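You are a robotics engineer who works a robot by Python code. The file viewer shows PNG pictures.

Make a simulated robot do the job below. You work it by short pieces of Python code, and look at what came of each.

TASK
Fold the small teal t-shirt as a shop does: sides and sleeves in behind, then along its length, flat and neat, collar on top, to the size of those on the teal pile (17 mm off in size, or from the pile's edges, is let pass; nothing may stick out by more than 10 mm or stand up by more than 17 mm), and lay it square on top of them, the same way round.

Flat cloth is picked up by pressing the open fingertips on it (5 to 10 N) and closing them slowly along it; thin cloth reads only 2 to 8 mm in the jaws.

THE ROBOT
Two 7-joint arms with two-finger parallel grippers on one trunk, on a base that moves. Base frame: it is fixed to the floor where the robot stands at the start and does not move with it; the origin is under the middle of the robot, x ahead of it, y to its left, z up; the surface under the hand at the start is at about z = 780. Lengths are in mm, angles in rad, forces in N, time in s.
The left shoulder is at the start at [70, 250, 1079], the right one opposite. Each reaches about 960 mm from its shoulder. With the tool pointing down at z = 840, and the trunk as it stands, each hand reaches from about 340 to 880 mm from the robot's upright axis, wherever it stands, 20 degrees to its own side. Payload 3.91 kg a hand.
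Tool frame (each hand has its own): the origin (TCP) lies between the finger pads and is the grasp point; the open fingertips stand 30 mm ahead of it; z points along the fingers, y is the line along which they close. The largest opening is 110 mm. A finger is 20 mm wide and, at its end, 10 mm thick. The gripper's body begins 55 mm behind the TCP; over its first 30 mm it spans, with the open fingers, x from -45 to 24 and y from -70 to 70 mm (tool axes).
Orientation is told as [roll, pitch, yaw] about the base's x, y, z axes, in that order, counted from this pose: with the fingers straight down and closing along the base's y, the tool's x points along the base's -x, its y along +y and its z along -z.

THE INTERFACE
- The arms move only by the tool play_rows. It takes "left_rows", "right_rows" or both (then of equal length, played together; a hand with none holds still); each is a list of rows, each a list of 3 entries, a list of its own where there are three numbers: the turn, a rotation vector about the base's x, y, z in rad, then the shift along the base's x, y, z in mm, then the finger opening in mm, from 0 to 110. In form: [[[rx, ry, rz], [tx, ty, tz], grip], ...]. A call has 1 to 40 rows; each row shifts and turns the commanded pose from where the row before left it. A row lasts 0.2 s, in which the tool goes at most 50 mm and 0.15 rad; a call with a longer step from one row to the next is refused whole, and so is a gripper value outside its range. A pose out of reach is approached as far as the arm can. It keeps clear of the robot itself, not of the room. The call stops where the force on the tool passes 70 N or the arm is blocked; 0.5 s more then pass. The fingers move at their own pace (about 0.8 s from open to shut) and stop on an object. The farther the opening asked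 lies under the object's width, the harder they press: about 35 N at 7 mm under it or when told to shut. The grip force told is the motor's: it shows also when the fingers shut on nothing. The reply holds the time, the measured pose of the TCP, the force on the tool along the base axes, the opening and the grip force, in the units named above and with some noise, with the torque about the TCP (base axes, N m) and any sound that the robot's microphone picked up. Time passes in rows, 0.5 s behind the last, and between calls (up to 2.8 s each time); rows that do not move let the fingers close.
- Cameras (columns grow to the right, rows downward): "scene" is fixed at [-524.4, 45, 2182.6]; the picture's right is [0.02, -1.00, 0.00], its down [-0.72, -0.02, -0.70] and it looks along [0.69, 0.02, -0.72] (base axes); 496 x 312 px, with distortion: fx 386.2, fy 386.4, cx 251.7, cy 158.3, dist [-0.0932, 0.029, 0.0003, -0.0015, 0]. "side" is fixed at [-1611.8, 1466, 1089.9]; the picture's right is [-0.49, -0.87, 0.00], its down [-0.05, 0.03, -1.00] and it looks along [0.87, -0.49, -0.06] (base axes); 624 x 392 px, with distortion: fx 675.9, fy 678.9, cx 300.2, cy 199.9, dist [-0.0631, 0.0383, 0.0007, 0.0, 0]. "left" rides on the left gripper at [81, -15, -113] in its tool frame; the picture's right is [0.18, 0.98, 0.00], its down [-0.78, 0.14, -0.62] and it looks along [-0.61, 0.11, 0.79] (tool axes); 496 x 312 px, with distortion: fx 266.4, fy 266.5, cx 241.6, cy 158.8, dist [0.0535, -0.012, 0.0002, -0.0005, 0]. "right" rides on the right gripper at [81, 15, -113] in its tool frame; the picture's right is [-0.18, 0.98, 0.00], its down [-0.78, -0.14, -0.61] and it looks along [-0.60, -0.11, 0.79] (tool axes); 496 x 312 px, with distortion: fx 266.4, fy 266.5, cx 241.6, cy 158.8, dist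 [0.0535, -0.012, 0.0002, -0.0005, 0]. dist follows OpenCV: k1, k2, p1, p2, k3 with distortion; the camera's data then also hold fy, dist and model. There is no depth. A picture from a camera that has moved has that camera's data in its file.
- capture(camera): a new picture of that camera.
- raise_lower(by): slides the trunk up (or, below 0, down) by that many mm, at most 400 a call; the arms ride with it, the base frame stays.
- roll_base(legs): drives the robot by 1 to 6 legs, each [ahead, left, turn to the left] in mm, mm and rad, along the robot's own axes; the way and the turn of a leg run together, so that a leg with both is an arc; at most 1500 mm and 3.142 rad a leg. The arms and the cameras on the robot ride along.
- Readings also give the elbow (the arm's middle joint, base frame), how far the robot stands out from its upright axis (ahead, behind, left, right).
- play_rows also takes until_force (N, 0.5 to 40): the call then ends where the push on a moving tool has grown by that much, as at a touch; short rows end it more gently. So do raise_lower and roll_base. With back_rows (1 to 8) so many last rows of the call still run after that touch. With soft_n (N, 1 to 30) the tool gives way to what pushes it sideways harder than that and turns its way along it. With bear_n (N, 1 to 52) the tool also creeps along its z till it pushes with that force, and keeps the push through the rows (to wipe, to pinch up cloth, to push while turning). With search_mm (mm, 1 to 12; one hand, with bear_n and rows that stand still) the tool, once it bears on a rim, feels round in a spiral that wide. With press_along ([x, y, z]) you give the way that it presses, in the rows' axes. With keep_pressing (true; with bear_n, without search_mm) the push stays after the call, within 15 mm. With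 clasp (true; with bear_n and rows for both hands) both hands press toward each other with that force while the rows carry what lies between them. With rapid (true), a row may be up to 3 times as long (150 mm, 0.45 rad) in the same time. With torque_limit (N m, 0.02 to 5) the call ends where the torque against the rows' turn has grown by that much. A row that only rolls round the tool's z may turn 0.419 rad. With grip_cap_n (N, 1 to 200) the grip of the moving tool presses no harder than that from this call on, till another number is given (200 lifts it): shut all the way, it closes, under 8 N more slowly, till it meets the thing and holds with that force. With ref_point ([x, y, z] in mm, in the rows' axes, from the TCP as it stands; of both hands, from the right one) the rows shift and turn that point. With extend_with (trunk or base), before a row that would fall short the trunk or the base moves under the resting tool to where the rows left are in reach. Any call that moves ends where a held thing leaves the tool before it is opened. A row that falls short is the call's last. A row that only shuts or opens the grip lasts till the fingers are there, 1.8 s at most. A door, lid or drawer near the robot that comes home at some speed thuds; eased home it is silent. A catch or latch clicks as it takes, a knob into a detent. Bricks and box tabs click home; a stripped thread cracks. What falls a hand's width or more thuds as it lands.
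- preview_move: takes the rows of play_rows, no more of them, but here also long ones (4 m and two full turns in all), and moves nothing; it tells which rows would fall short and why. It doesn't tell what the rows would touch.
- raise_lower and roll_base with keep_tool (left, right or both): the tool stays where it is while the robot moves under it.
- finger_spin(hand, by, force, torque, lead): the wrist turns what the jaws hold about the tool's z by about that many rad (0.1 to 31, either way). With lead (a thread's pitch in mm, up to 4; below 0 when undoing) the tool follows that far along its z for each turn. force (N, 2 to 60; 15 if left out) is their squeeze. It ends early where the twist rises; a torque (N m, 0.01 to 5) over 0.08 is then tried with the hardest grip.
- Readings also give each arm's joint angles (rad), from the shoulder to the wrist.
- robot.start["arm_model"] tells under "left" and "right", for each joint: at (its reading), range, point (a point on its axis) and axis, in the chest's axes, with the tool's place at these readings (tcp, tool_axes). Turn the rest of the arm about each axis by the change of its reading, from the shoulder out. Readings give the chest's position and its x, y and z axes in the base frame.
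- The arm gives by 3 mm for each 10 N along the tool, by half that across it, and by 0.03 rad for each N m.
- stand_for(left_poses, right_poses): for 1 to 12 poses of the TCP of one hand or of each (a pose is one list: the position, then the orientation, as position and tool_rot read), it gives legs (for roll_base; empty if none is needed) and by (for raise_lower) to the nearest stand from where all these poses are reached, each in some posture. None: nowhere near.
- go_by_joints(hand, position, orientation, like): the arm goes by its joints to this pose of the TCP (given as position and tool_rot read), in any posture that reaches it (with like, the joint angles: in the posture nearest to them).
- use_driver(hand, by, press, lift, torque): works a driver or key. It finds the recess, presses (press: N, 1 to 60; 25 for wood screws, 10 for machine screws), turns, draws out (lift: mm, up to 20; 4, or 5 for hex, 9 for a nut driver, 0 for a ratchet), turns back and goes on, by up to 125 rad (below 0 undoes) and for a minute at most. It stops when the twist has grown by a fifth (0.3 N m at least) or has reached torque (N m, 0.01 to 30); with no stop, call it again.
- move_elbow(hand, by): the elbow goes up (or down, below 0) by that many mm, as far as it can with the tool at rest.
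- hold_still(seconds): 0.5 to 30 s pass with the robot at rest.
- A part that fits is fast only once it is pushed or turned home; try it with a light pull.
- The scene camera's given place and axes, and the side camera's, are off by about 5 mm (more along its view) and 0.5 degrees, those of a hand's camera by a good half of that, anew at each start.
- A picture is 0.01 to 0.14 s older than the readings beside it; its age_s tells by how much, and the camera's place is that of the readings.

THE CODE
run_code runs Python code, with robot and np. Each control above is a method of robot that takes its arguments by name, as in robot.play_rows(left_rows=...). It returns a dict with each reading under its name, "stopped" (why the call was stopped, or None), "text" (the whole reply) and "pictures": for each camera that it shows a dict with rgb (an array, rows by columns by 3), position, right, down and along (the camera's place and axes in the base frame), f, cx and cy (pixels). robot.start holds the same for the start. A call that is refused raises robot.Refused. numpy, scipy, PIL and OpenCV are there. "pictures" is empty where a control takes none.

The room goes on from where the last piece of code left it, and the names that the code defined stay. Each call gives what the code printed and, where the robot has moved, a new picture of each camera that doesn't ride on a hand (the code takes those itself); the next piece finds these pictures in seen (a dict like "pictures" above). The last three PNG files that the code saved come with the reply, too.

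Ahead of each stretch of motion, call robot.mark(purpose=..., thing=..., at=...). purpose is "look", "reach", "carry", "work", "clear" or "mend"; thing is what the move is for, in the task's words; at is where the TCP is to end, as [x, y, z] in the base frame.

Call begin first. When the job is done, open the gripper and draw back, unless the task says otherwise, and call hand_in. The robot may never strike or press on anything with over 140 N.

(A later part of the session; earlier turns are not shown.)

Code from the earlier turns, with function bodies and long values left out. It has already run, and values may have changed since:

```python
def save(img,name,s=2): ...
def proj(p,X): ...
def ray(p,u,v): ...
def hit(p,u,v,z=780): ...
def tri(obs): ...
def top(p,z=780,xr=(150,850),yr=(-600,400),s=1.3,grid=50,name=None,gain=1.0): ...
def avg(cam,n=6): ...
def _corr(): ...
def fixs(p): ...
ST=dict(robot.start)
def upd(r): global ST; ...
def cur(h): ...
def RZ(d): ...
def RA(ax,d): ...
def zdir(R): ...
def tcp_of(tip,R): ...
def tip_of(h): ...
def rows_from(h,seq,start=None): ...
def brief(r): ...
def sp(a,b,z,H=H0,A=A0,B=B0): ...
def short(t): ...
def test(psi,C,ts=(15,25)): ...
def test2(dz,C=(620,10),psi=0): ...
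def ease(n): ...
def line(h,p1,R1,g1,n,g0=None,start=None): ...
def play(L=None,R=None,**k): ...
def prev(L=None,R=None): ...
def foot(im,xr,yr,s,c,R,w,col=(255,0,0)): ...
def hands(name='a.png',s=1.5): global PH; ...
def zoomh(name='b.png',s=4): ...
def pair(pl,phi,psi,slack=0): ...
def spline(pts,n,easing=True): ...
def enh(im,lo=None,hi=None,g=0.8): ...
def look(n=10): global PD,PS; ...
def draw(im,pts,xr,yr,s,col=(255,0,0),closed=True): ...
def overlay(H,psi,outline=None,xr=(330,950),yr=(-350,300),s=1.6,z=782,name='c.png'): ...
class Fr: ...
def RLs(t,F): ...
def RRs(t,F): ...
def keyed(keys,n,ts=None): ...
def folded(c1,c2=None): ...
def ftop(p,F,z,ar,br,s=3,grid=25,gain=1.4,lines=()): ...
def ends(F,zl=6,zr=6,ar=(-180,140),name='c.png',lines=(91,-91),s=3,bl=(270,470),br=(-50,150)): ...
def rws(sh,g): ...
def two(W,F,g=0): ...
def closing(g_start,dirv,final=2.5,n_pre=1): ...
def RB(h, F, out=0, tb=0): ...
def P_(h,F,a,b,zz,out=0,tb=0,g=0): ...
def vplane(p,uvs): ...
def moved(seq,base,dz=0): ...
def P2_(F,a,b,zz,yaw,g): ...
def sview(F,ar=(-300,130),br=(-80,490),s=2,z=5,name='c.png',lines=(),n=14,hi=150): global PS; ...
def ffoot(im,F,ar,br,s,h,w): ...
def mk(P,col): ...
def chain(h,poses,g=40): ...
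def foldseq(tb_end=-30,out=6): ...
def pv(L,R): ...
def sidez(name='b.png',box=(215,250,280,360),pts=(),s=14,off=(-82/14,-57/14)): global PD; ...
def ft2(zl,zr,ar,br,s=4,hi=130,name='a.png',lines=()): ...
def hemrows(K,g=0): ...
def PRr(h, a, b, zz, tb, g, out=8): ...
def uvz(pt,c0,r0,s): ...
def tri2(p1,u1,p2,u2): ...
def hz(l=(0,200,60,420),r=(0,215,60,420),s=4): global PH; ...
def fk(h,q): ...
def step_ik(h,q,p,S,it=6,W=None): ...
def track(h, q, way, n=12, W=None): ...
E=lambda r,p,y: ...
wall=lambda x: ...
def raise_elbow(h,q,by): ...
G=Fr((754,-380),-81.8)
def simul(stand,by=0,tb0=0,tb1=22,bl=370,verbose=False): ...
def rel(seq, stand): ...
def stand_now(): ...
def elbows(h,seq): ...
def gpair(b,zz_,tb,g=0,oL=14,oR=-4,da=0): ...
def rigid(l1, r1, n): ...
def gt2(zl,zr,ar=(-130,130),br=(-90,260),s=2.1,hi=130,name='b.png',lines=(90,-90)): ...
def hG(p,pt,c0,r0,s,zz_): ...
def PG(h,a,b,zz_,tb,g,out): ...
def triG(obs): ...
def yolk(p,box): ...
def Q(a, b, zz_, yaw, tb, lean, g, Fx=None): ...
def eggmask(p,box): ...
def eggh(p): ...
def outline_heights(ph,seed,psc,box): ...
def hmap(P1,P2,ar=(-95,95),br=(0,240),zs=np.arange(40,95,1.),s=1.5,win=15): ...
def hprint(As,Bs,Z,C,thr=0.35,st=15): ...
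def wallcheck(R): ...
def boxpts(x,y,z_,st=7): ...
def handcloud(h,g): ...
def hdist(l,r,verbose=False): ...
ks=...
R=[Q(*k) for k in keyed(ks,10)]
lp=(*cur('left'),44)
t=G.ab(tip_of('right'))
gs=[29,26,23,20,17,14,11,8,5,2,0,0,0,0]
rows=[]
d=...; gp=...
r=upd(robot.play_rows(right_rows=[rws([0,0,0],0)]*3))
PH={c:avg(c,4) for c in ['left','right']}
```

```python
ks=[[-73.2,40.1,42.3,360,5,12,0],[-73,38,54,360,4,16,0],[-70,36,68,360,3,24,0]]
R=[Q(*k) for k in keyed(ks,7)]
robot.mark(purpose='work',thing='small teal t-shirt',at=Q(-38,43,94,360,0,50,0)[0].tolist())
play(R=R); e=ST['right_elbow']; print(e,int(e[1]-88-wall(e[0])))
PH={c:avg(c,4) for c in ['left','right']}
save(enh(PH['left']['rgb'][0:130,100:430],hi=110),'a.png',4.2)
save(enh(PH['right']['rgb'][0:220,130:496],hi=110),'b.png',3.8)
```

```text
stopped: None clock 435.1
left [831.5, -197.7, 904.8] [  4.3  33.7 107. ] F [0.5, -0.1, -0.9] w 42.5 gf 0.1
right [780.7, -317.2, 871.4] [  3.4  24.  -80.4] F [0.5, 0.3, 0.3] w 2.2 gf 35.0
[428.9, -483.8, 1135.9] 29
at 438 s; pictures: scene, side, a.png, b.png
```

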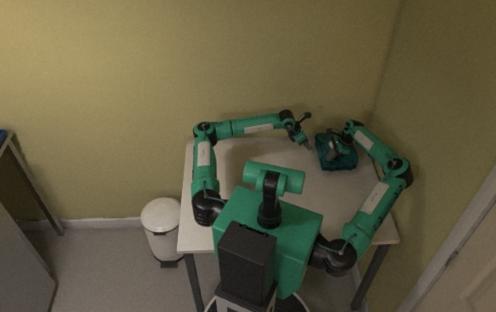

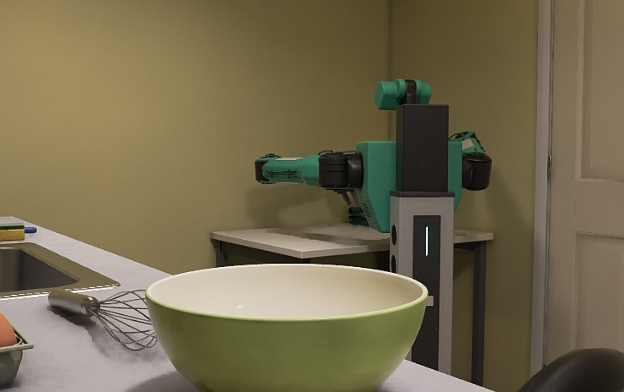

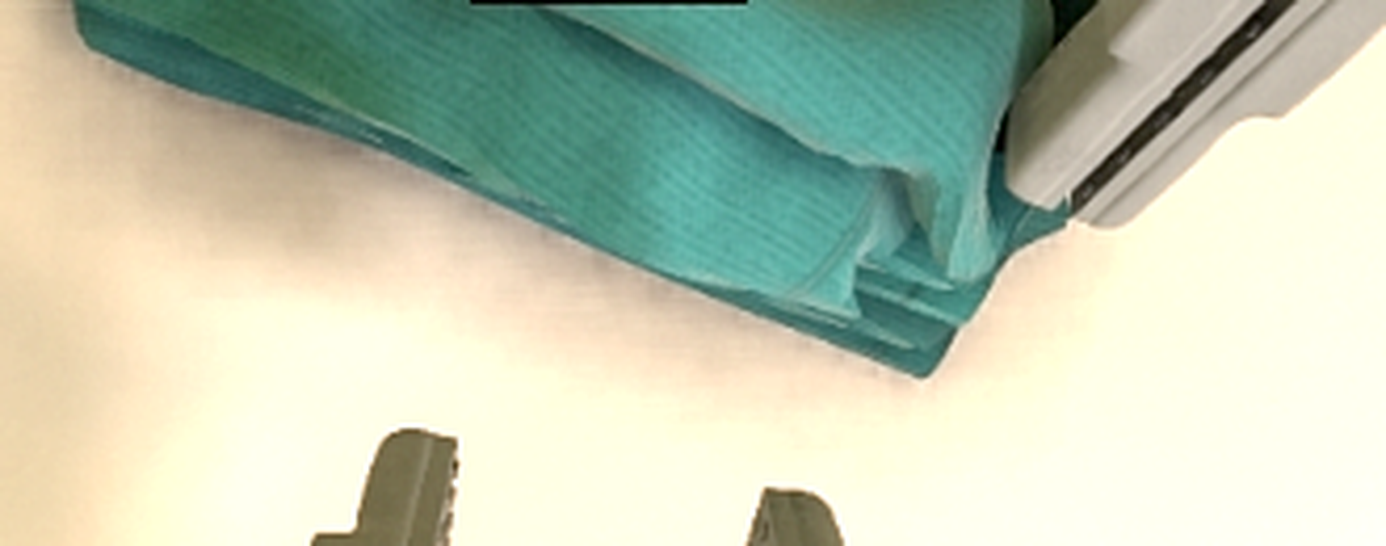

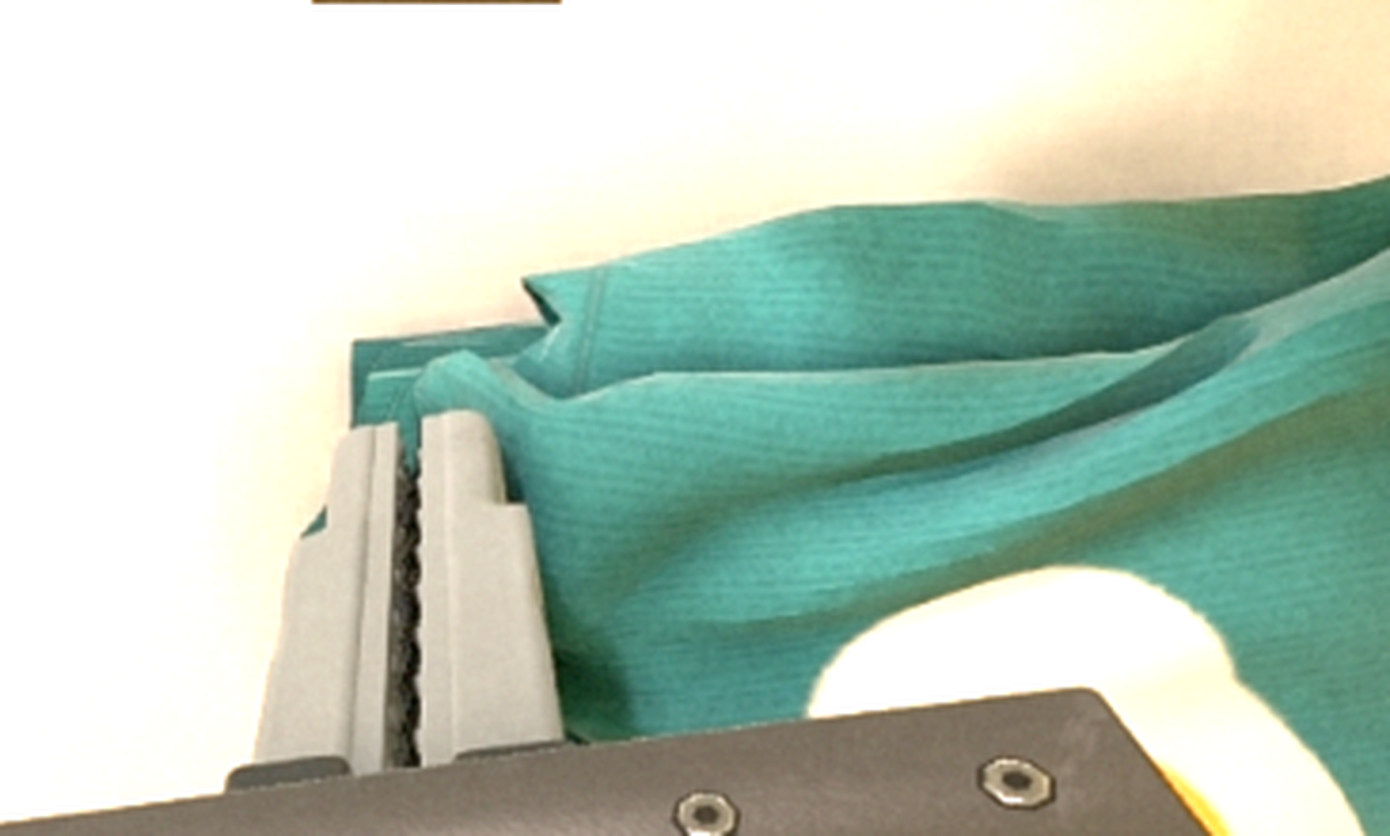

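```python
PH={c:avg(c,10) for c in ['left','right']}
save(enh(PH['left']['rgb'][0:110,270:430],hi=90),'a.png',8)
gt2(55,55,ar=(-120,20),br=(-10,220),s=3.4,hi=110)
PS=avg('scene',12); save(enh(PS['rgb'][122:178,305:368],hi=130),'c.png',14)
for c in PH: print(c,G.ab(PH[c]['position']))
```

```text
left [-168.2  125.8  261.7]
right [-85.9  42.2 227.9]
at 440 s; pictures: a.png, b.png, c.png
```

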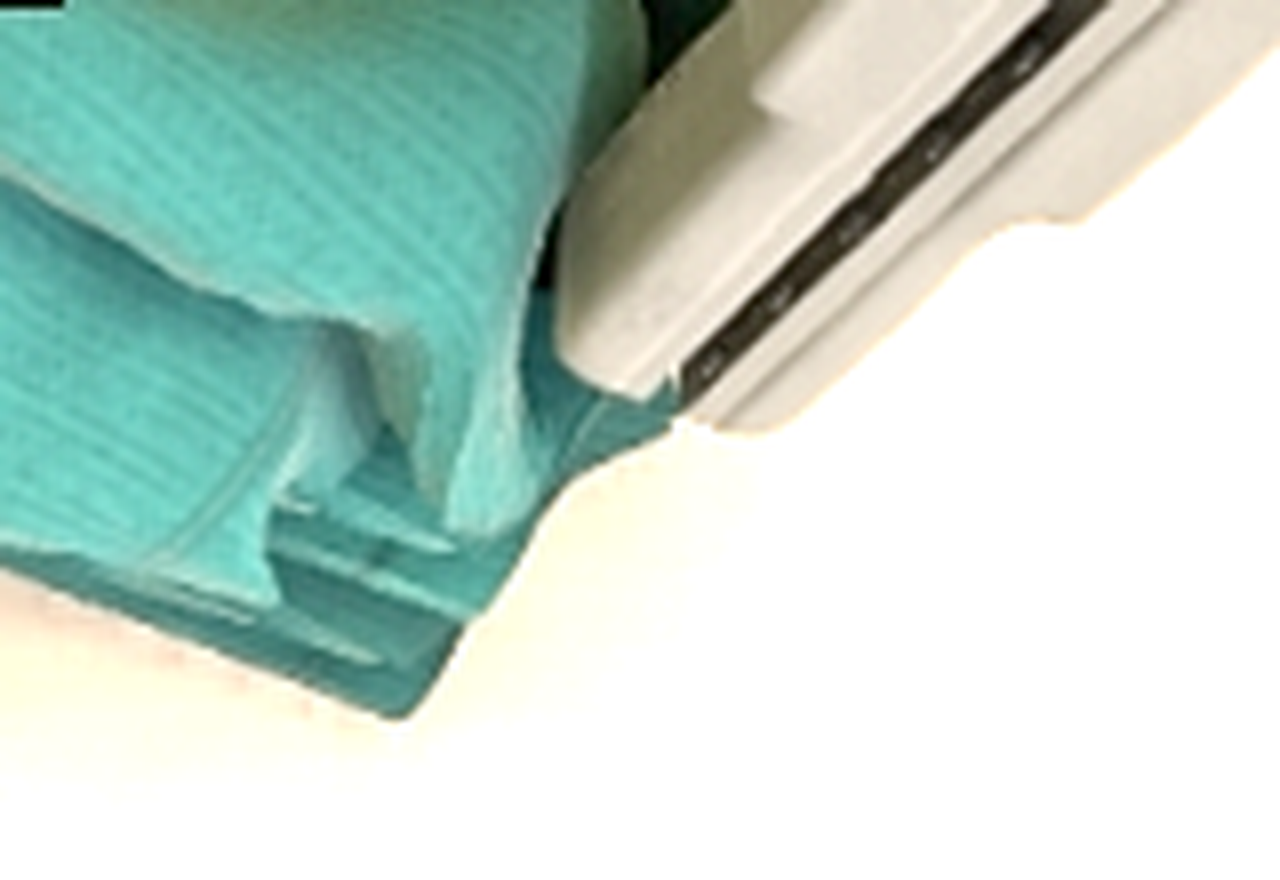

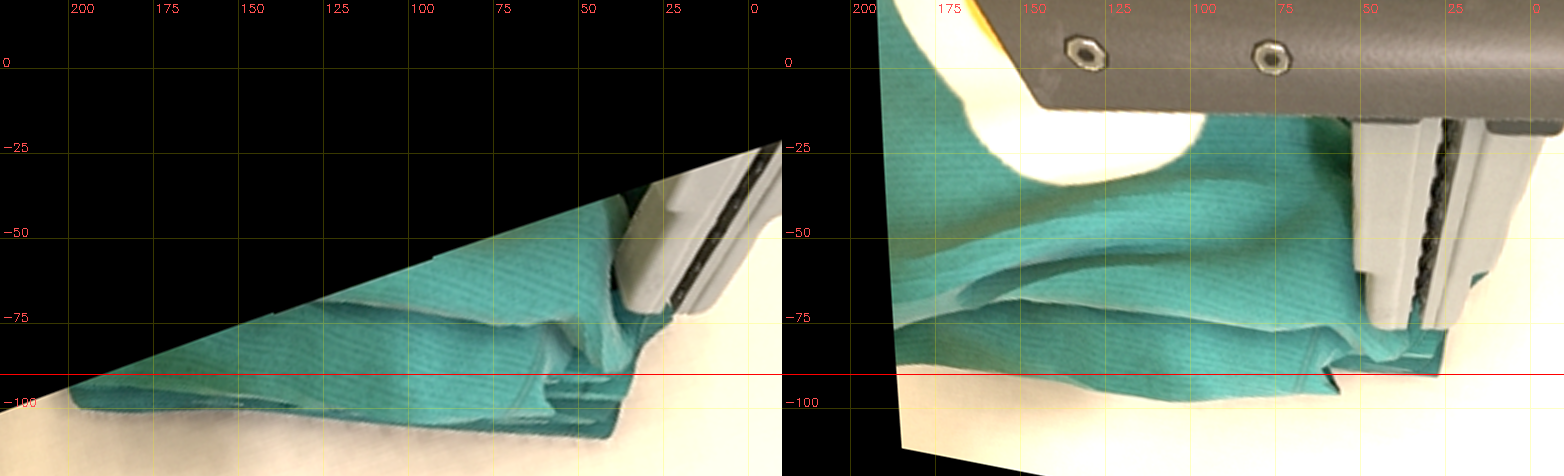

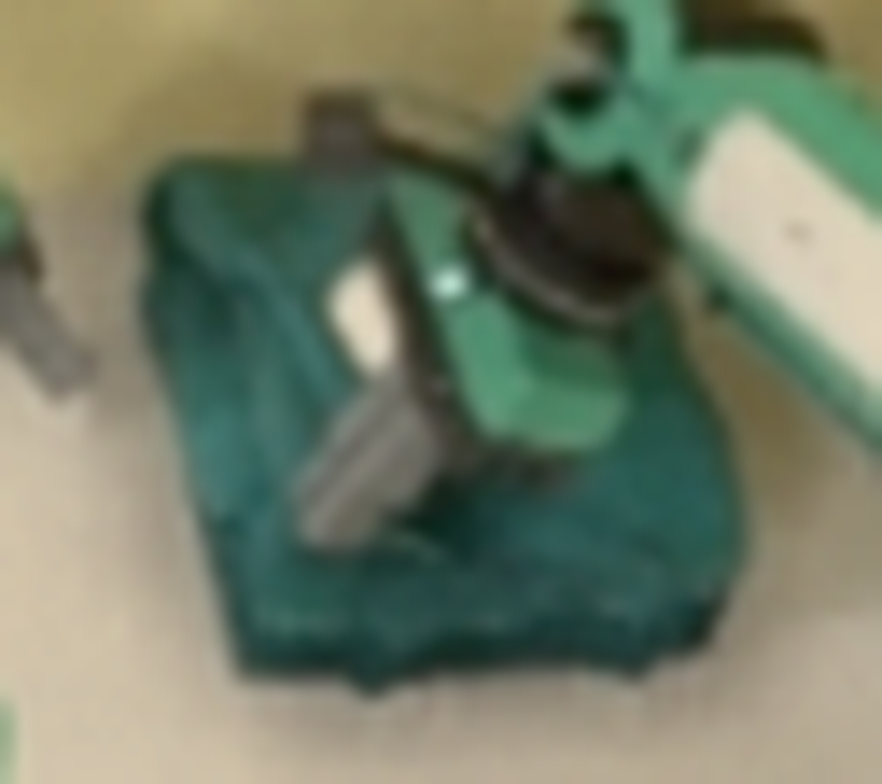

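```python
for rp in ([-45,24,92,360,0,50,0],[-45,24,92,360,-4,46,0],[-42,24,94,360,-4,44,0],[-42,24,94,360,-4,40,0]):
    Rr=[Q(*k) for k in keyed([[-70,36,68,360,3,24,0],rp],8)]
    wallcheck(Rr); print(rp,[hdist(Q(*lp),Q(*rp)) for lp in ([-118,103,36,188,0,-5,44],[-95,103,48,188,0,-8,44],[-76,103,44,188,0,-9,44],[-76,103,72,188,0,-9,44])])
```

```text
elbow clear 12 cam clear 168 wrist clear 21 err 0.0
[-45, 24, 92, 360, 0, 50, 0] [(40.4, 'cam', 'body'), (36.4, 'cam', 'body'), (26.9, 'cam', 'body'), (29.6, 'fingers', 'fingers')]
elbow clear 23 cam clear 180 wrist clear 32 err 0.0
[-45, 24, 92, 360, -4, 46, 0] [(34.5, 'cam', 'body'), (31.6, 'cam', 'body'), (19.2, 'cam', 'back'), (28.7, 'fingers', 'fingers')]
elbow clear 24 cam clear 182 wrist clear 34 err 0.0
[-42, 24, 94, 360, -4, 44, 0] [(33.3, 'cam', 'body'), (29.4, 'cam', 'body'), (18.3, 'cam', 'back'), (28.4, 'cam', 'back')]
elbow clear 25 cam clear 193 wrist clear 46 err 0.0
[-42, 24, 94, 360, -4, 40, 0] [(27.9, 'cam', 'body'), (23.5, 'cam', 'back'), (14.7, 'cam', 'body'), (20.9, 'cam', 'back')]
at 440 s; pictures: none, as the robot has not moved
```

```python
r=upd(robot.move_elbow(hand='right',by=25)); print(ST['right_elbow'],ST['right_joint angles'],ST['right_width'])
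rp=[-44,24,93,360,-4,48,0]
n=14
KR=keyed([[-70,36,68,360,3,24,0],[-60,28,80,360,0,35,0],rp],9); KR=np.vstack([KR,np.repeat(KR[-1:],n-9,0)])
KL=keyed([[-152,103,100,188,1,-34,44],[-148,103,92,188,1,-29,44],[-132,103,64,188,0,-14,44],[-120,103,40,188,0,-6,44],[-118,103,36,188,0,-5,44]],n,[0,.25,.6,.9,1])
R=[Q(*k) for k in KR]; L=[Q(*k) for k in KL]
d=[hdist(l,r)[0] for l,r in zip(L,R)]; print(d); wallcheck(R)
assert min(d)>22 and prev(L=L,R=R)
play(L=L,R=R); e=ST['right_elbow']; print(e,int(e[1]-88-wall(e[0])))
PH={c:avg(c,6) for c in ['left','right']}
save(np.hstack([enh(PH['left']['rgb'],hi=130),enh(PH['right']['rgb'],hi=130)]),'a.png',1.6)
gt2(46,46,ar=(-135,0),br=(-10,220),s=3.4,hi=110)
```

```text
[432.9, -467.2, 1163.0] [1.92, 0.262, -2.241, 1.15, -0.552, 1.159, -1.634] 2.2
[56.9, 60.4, 64.9, 68.8, 68.8, 69.0, 65.6, 61.8, 59.6, 57.8, 49.6, 43.4, 39.7, 37.6]
elbow clear 30 cam clear 173 wrist clear 26 err 0.0
every row is in reach
stopped: None clock 444.6
left [838.9, -246.5, 845.8] [  0.5   5.3 106.4] F [0.7, 0.0, -0.5] w 42.5 gf 0.1
right [775.8, -355.0, 892.5] [ -6.   48.4 -86.2] F [0.4, 0.4, 0.5] w 2.2 gf 35.3
[436.1, -489.0, 1089.1] 23
at 445 s; pictures: scene, side, a.png, b.png
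```

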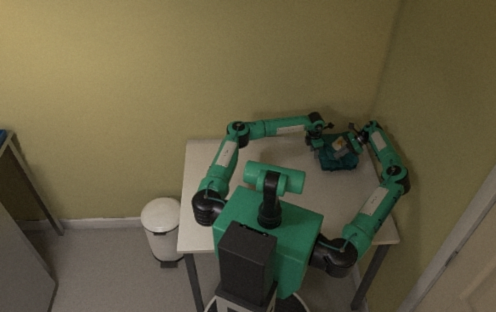

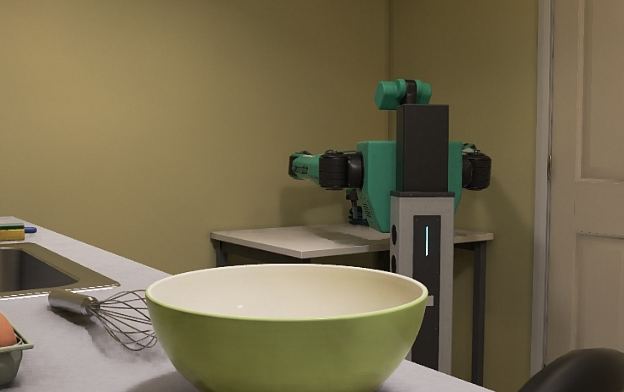

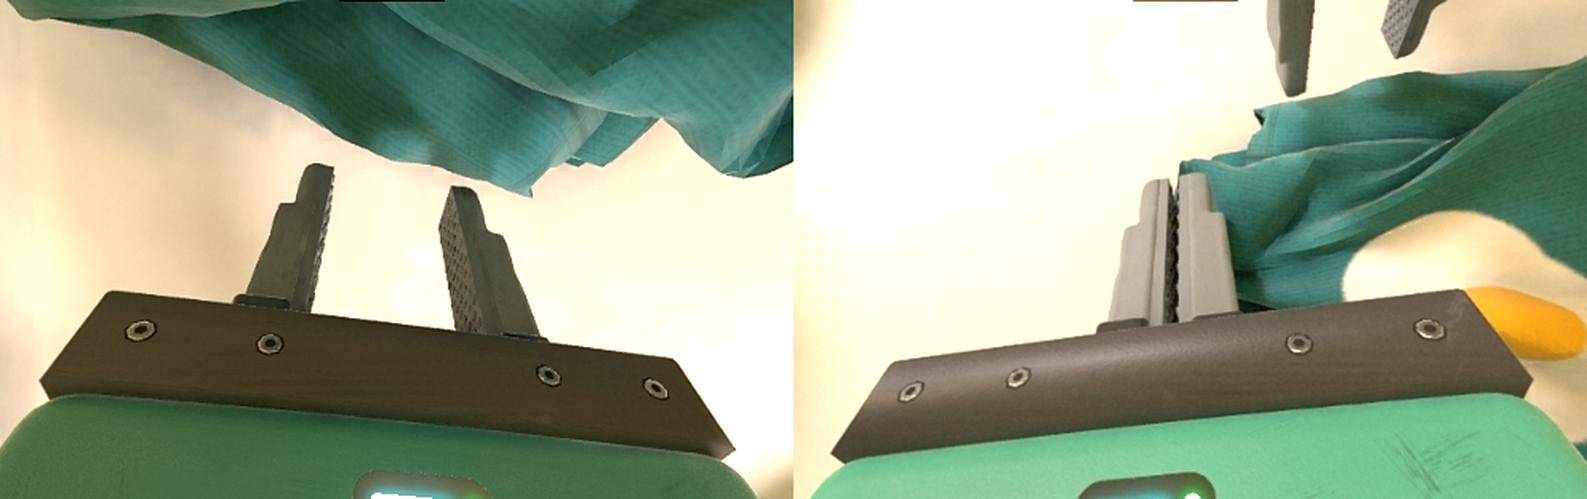

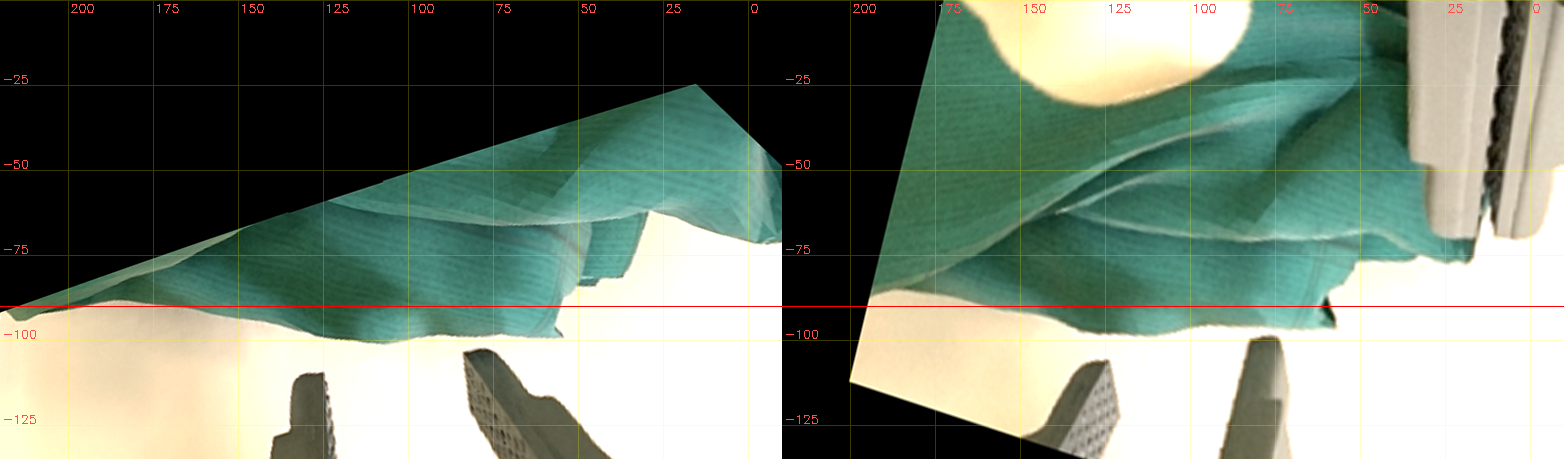

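```python
rp=(*cur('right'),2)
ks=[[-118,103,36,188,0,-5,44],[-112,98,36,186,0,-5,48],[-106,96,38,185,0,-6,48],[-99,96,45,185,0,-7,48],[-90,96,50,185,0,-8,48],[-80,96,52,185,0,-9,48],[-72,96,50.5,185,0,-9,48]]
L=[Q(*k) for k in keyed(ks,15)]
d=[hdist(l,rp)[0] for l in L]; print(d); assert min(d)>15
robot.mark(purpose='work',thing='small teal t-shirt',at=L[-1][0].tolist())
play(L=L)
r=upd(robot.play_rows(left_rows=[rws([0,0,0],48)]*6,bear_n=7)); brief(r); print(G.ab(tip_of('left')))
PH={c:avg(c,6) for c in ['left','right']}
save(np.hstack([enh(PH['left']['rgb'],hi=130),enh(PH['right']['rgb'],hi=130)]),'a.png',1.6)
gt2(46,46,ar=(-135,0),br=(-10,220),s=3.4,hi=110)
```

```text
[36.2, 33.7, 31.1, 29.1, 28.3, 28.0, 29.1, 30.2, 30.4, 29.1, 27.0, 24.4, 21.5, 19.2, 17.4]
stopped: None clock 447.8
left [837.4, -290.3, 860.7] [  0.9   8.5 103.2] F [0.6, 0.5, -0.5] w 46.2 gf 0.1
right [775.7, -355.1, 892.4] [ -6.   48.5 -86.2] F [0.4, 0.1, 0.4] w 2.2 gf 35.0
stopped: None clock 449.2
left [837.2, -292.2, 848.9] [  0.8   8.6 103.3] F [0.5, 1.4, 4.3] w 46.6 gf 0.0
right [775.5, -354.7, 892.7] [ -6.   48.4 -86.2] F [0.4, 0.3, 0.4] w 2.2 gf 34.5
[-70.5  94.9  39.2]
at 450 s; pictures: scene, side, a.png, b.png
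```

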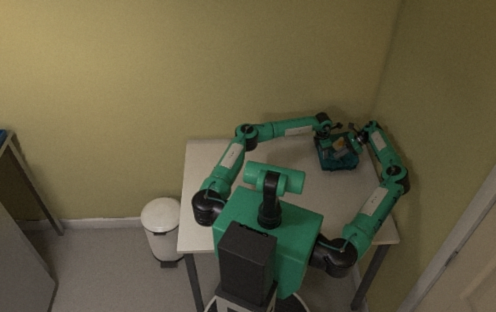

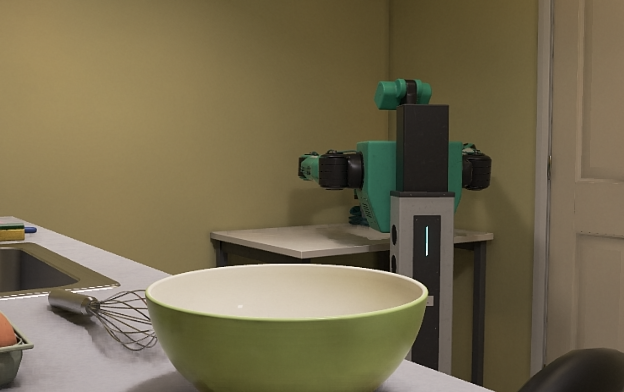

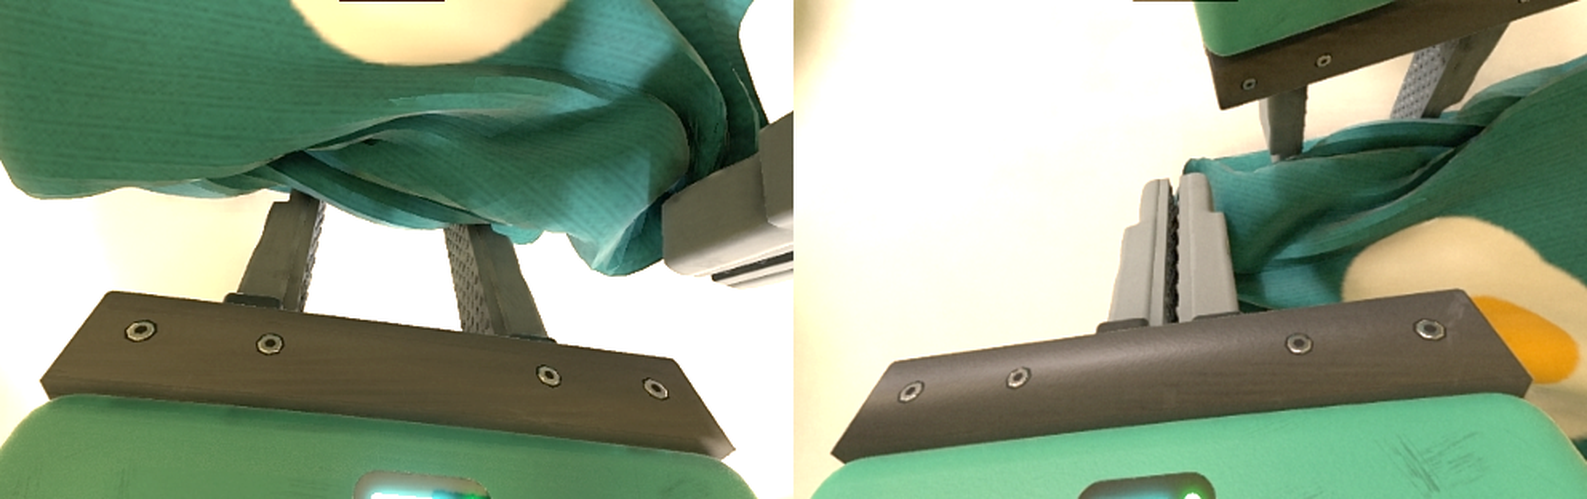

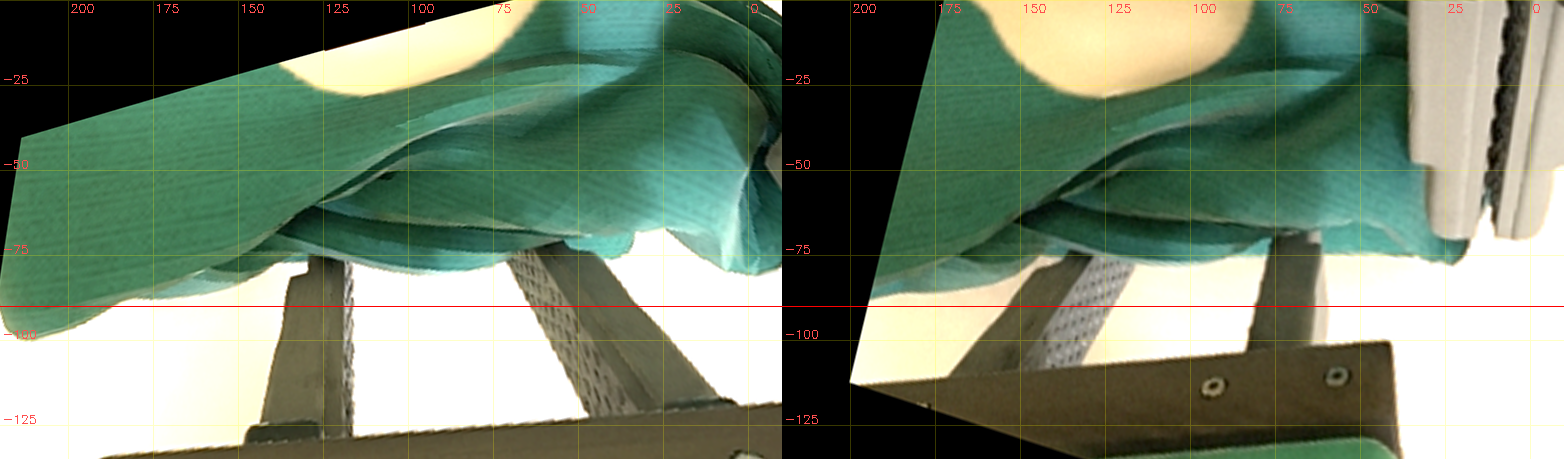

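```python
ks=[[-70.5,94.9,39.2,185,0,-9,47],[-71,95,52,185,0,-9,47],[-79,97,68,185,0,-11,47],[-100,102,84,185,0,-20,47],[-118,106,95,185,0,-28,47]]
L=[Q(*k) for k in keyed(ks,12,[0,.3,.55,.8,1])]
d=[hdist(l,rp)[0] for l in L]; print(d); assert min(d)>14
robot.mark(purpose='clear',thing='small teal t-shirt',at=L[-1][0].tolist())
play(L=L)
PH={c:avg(c,6) for c in ['left','right']}
save(np.hstack([enh(PH['left']['rgb'],hi=130),enh(PH['right']['rgb'],hi=130)]),'a.png',1.6)
gt2(48,48,ar=(-135,0),br=(-10,220),s=3.4,hi=110)
for c in PH: print(c,G.ab(PH[c]['position']))
```

```text
[11.7, 12.7, 14.8, 16.8, 20.9, 23.8, 28.4, 36.3, 43.1, 49.3, 55.2, 60.0]
Traceback (most recent call last):
  File "code185", line 3, in <module>
    d=[hdist(l,rp)[0] for l in L]; print(d); assert min(d)>14
                                                    ^^^^^^^^^
AssertionError
at 450 s; pictures: none, as the robot has not moved
```

```python
robot.mark(purpose='clear',thing='small teal t-shirt',at=L[-1][0].tolist())
play(L=L)
PH={c:avg(c,6) for c in ['left','right']}
save(np.hstack([enh(PH['left']['rgb'],hi=130),enh(PH['right']['rgb'],hi=130)]),'a.png',1.6)
gt2(48,48,ar=(-135,0),br=(-10,220),s=3.4,hi=110)
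for c in PH: print(c,G.ab(PH[c]['position']))
```

```text
stopped: None clock 452.5
left [840.3, -234.0, 899.7] [  2.6  28.1 103.8] F [0.6, 0.3, -0.8] w 46.2 gf 0.1
right [775.9, -354.7, 892.5] [ -6.   48.4 -86.2] F [0.7, 0.2, 0.6] w 2.2 gf 34.8
left [-116.1  127.3  255.5]
right [  9.9  49.2 246.5]
at 452 s; pictures: scene, side, a.png, b.png
```

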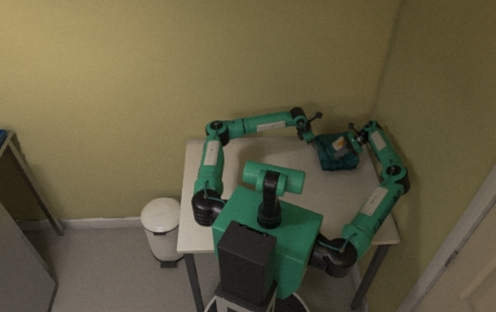

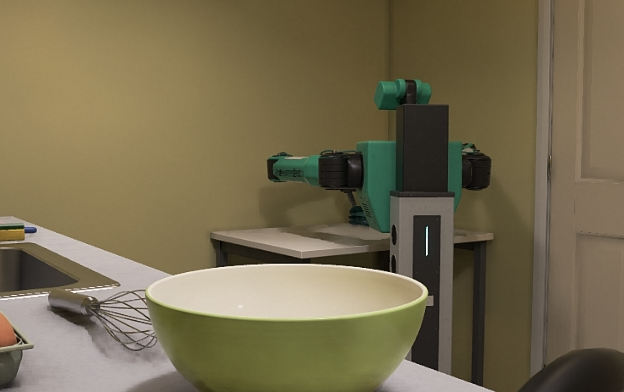

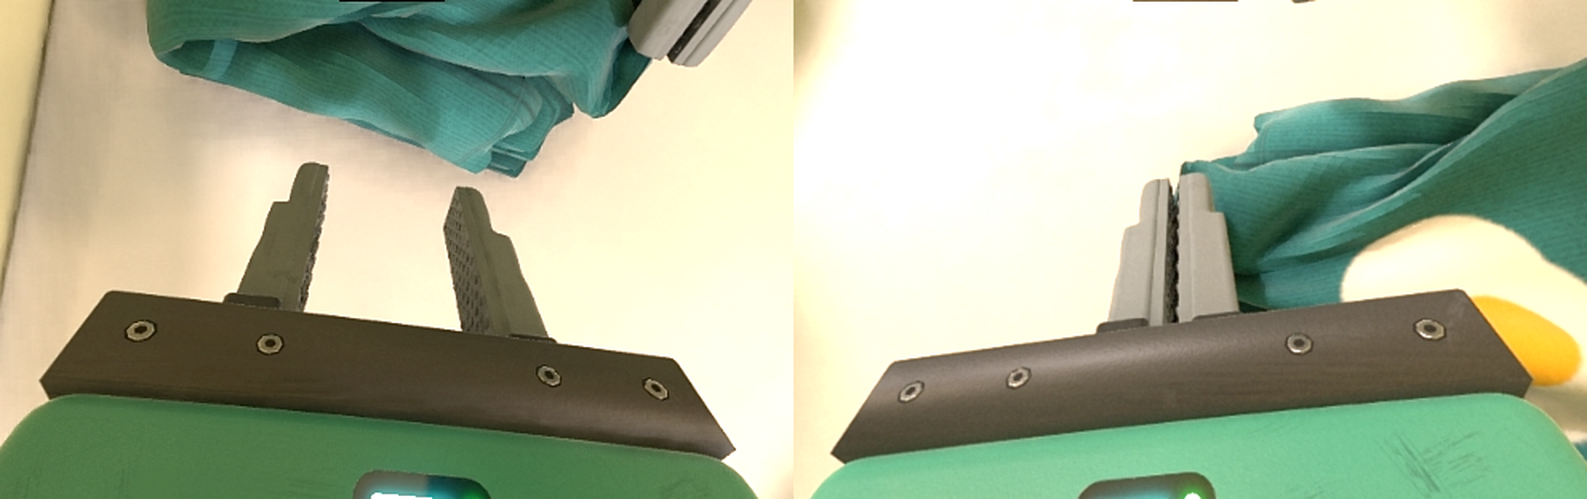

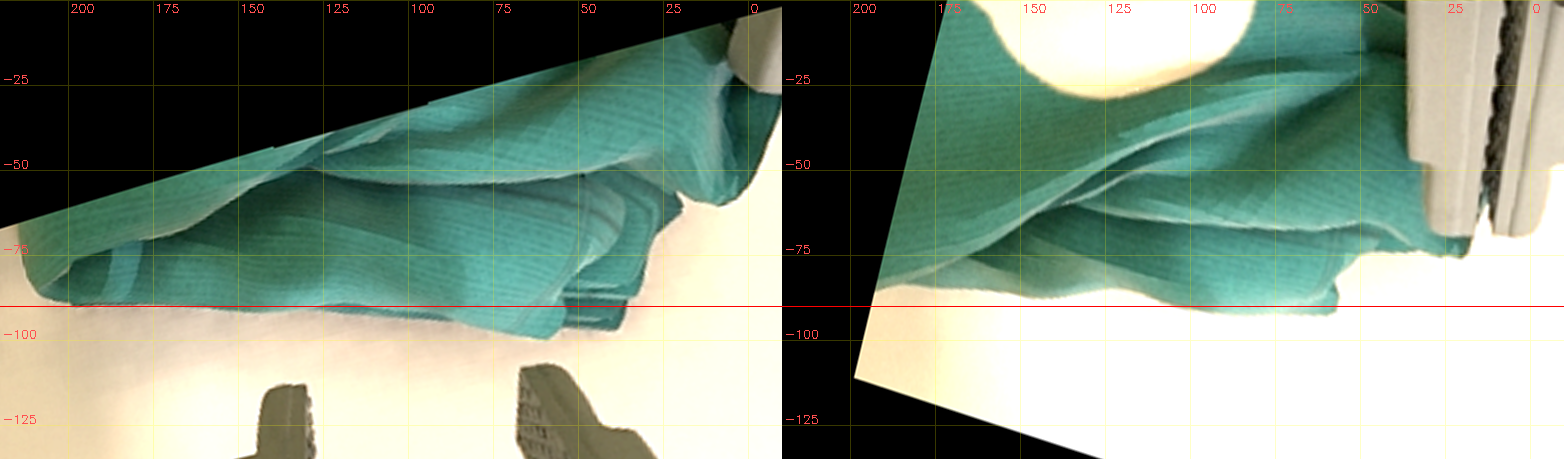

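```python
PS=avg('scene',12); save(enh(PS['rgb'][122:178,305:368],hi=130),'c.png',14)
sidez('b.png',box=(195,240,335,385),s=18)
save(enh(PH['left']['rgb'][0:130,70:430],hi=100),'a.png',4.2)
```

```text
at 452 s; pictures: c.png, b.png, a.png
```

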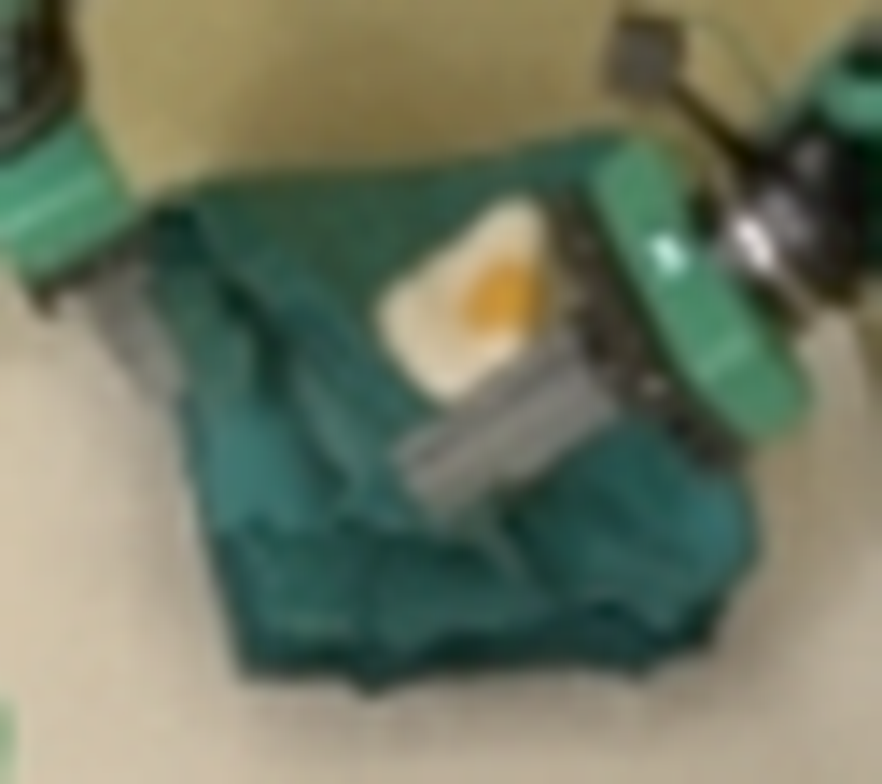

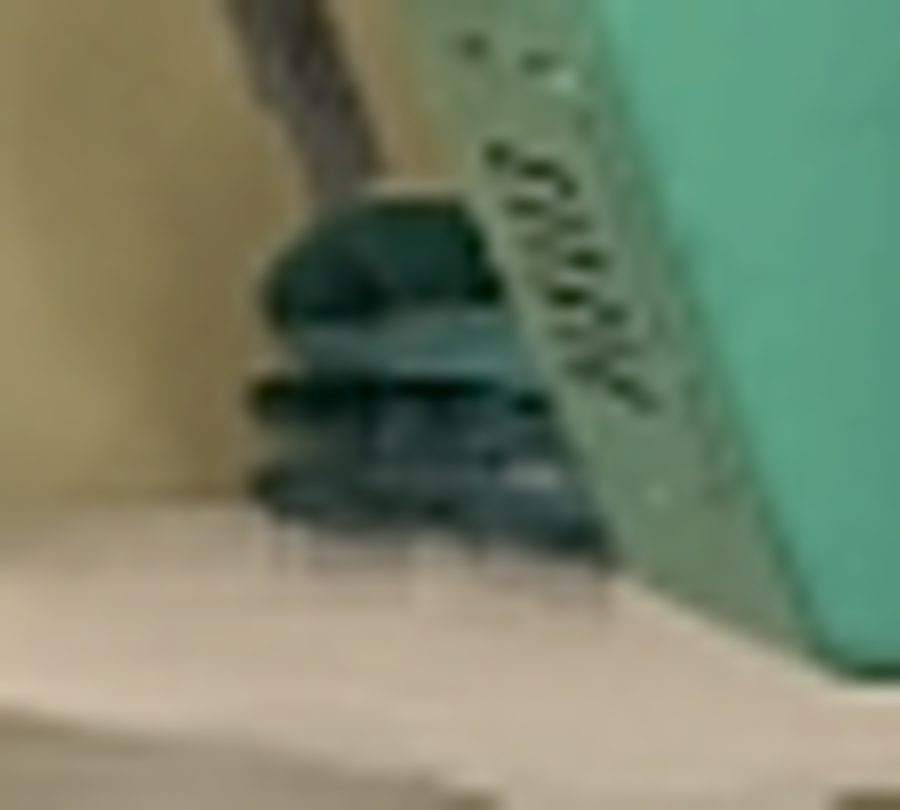

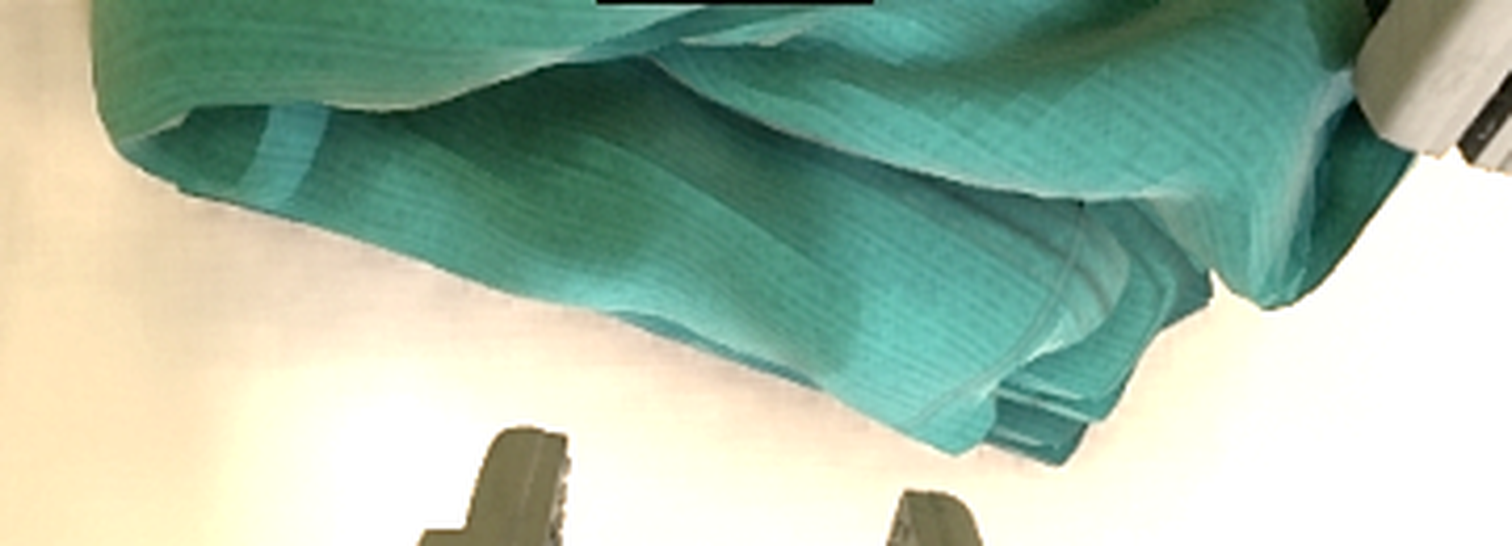

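```python
for yl,tl,ll,bc,g in ((185,0,-9,86,40),(185,0,-16,86,40),(190,0,-16,86,40),(195,0,-14,86,40),(190,-4,-16,86,40),(190,0,-20,86,40),(190,0,-16,80,28)):
    print(yl,tl,ll,bc,g,[hdist(Q(a_,bc,z_,yl,tl,ll,g),rp) for a_,z_ in ((-90,45),(-69,45),(-69,41),(-70,62))])
```

```text
185 0 -9 86 40 [(27.0, 'cam', 'cam'), (11.8, 'cam', 'back'), (10.1, 'cam', 'back'), (14.2, 'fingers', 'fingers')]
185 0 -16 86 40 [(32.4, 'cam', 'cam'), (20.5, 'fingers', 'fingers'), (21.5, 'fingers', 'fingers'), (17.5, 'fingers', 'fingers')]
190 0 -16 86 40 [(36.8, 'fingers', 'fingers'), (18.7, 'fingers', 'fingers'), (19.6, 'fingers', 'fingers'), (16.1, 'fingers', 'fingers')]
195 0 -14 86 40 [(33.3, 'fingers', 'fingers'), (16.5, 'fingers', 'fingers'), (17.4, 'fingers', 'fingers'), (15.1, 'fingers', 'fingers')]
190 -4 -16 86 40 [(37.5, 'fingers', 'fingers'), (20.6, 'fingers', 'fingers'), (21.4, 'fingers', 'fingers'), (17.2, 'fingers', 'fingers')]
190 0 -20 86 40 [(39.6, 'fingers', 'fingers'), (21.5, 'fingers', 'fingers'), (22.5, 'fingers', 'fingers'), (17.4, 'fingers', 'fingers')]
190 0 -16 80 28 [(35.9, 'cam', 'cam'), (19.5, 'fingers', 'fingers'), (20.4, 'fingers', 'fingers'), (16.8, 'fingers', 'fingers')]
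at 452 s; pictures: none, as the robot has not moved
```

```python
ks=[[-118,106,95,185,0,-28,47],[-98,90,70,185,-1,-20,42],[-88,86,50,185,-2,-16,40],[-85,86,45,185,-2,-16,40],[-76,86,45,185,-2,-16,40],[-66,86,45,185,-2,-16,40]]
L=[Q(*k) for k in keyed(ks,17,[0,.25,.45,.56,.78,1])]
d=[hdist(l,rp)[0] for l in L]; print(d); assert min(d)>14
robot.mark(purpose='work',thing='small teal t-shirt',at=L[-1][0].tolist())
play(L=L)
r=upd(robot.play_rows(left_rows=[rws([0,0,0],40)]*4,bear_n=6)); brief(r); print(G.ab(tip_of('left')))
PH={c:avg(c,6) for c in ['left','right']}
save(np.hstack([enh(PH['left']['rgb'],hi=130),enh(PH['right']['rgb'],hi=130)]),'a.png',1.6)
gt2(46,46,ar=(-135,0),br=(-10,220),s=3.4,hi=110)
```

```text
[55.9, 51.5, 47.3, 44.3, 41.9, 37.4, 34.0, 34.6, 35.4, 33.2, 30.5, 27.9, 25.6, 23.5, 21.7, 20.1, 18.9]
stopped: None clock 456.3
left [830.0, -294.0, 854.6] [  3.7  15.5 104. ] F [0.3, 1.9, 2.2] w 40.3 gf 0.1
right [775.6, -354.8, 892.6] [ -6.   48.4 -86.2] F [0.3, 0.1, 0.4] w 2.2 gf 35.3
stopped: None clock 457.5
left [829.9, -294.0, 854.4] [  3.5  15.6 104. ] F [0.1, 2.4, 5.9] w 40.3 gf 0.1
right [775.5, -354.7, 892.7] [ -6.   48.4 -86.2] F [0.4, 0.2, 0.3] w 2.2 gf 34.6
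[-66.1  86.4  45.6]
at 458 s; pictures: scene, side, a.png, b.png
```

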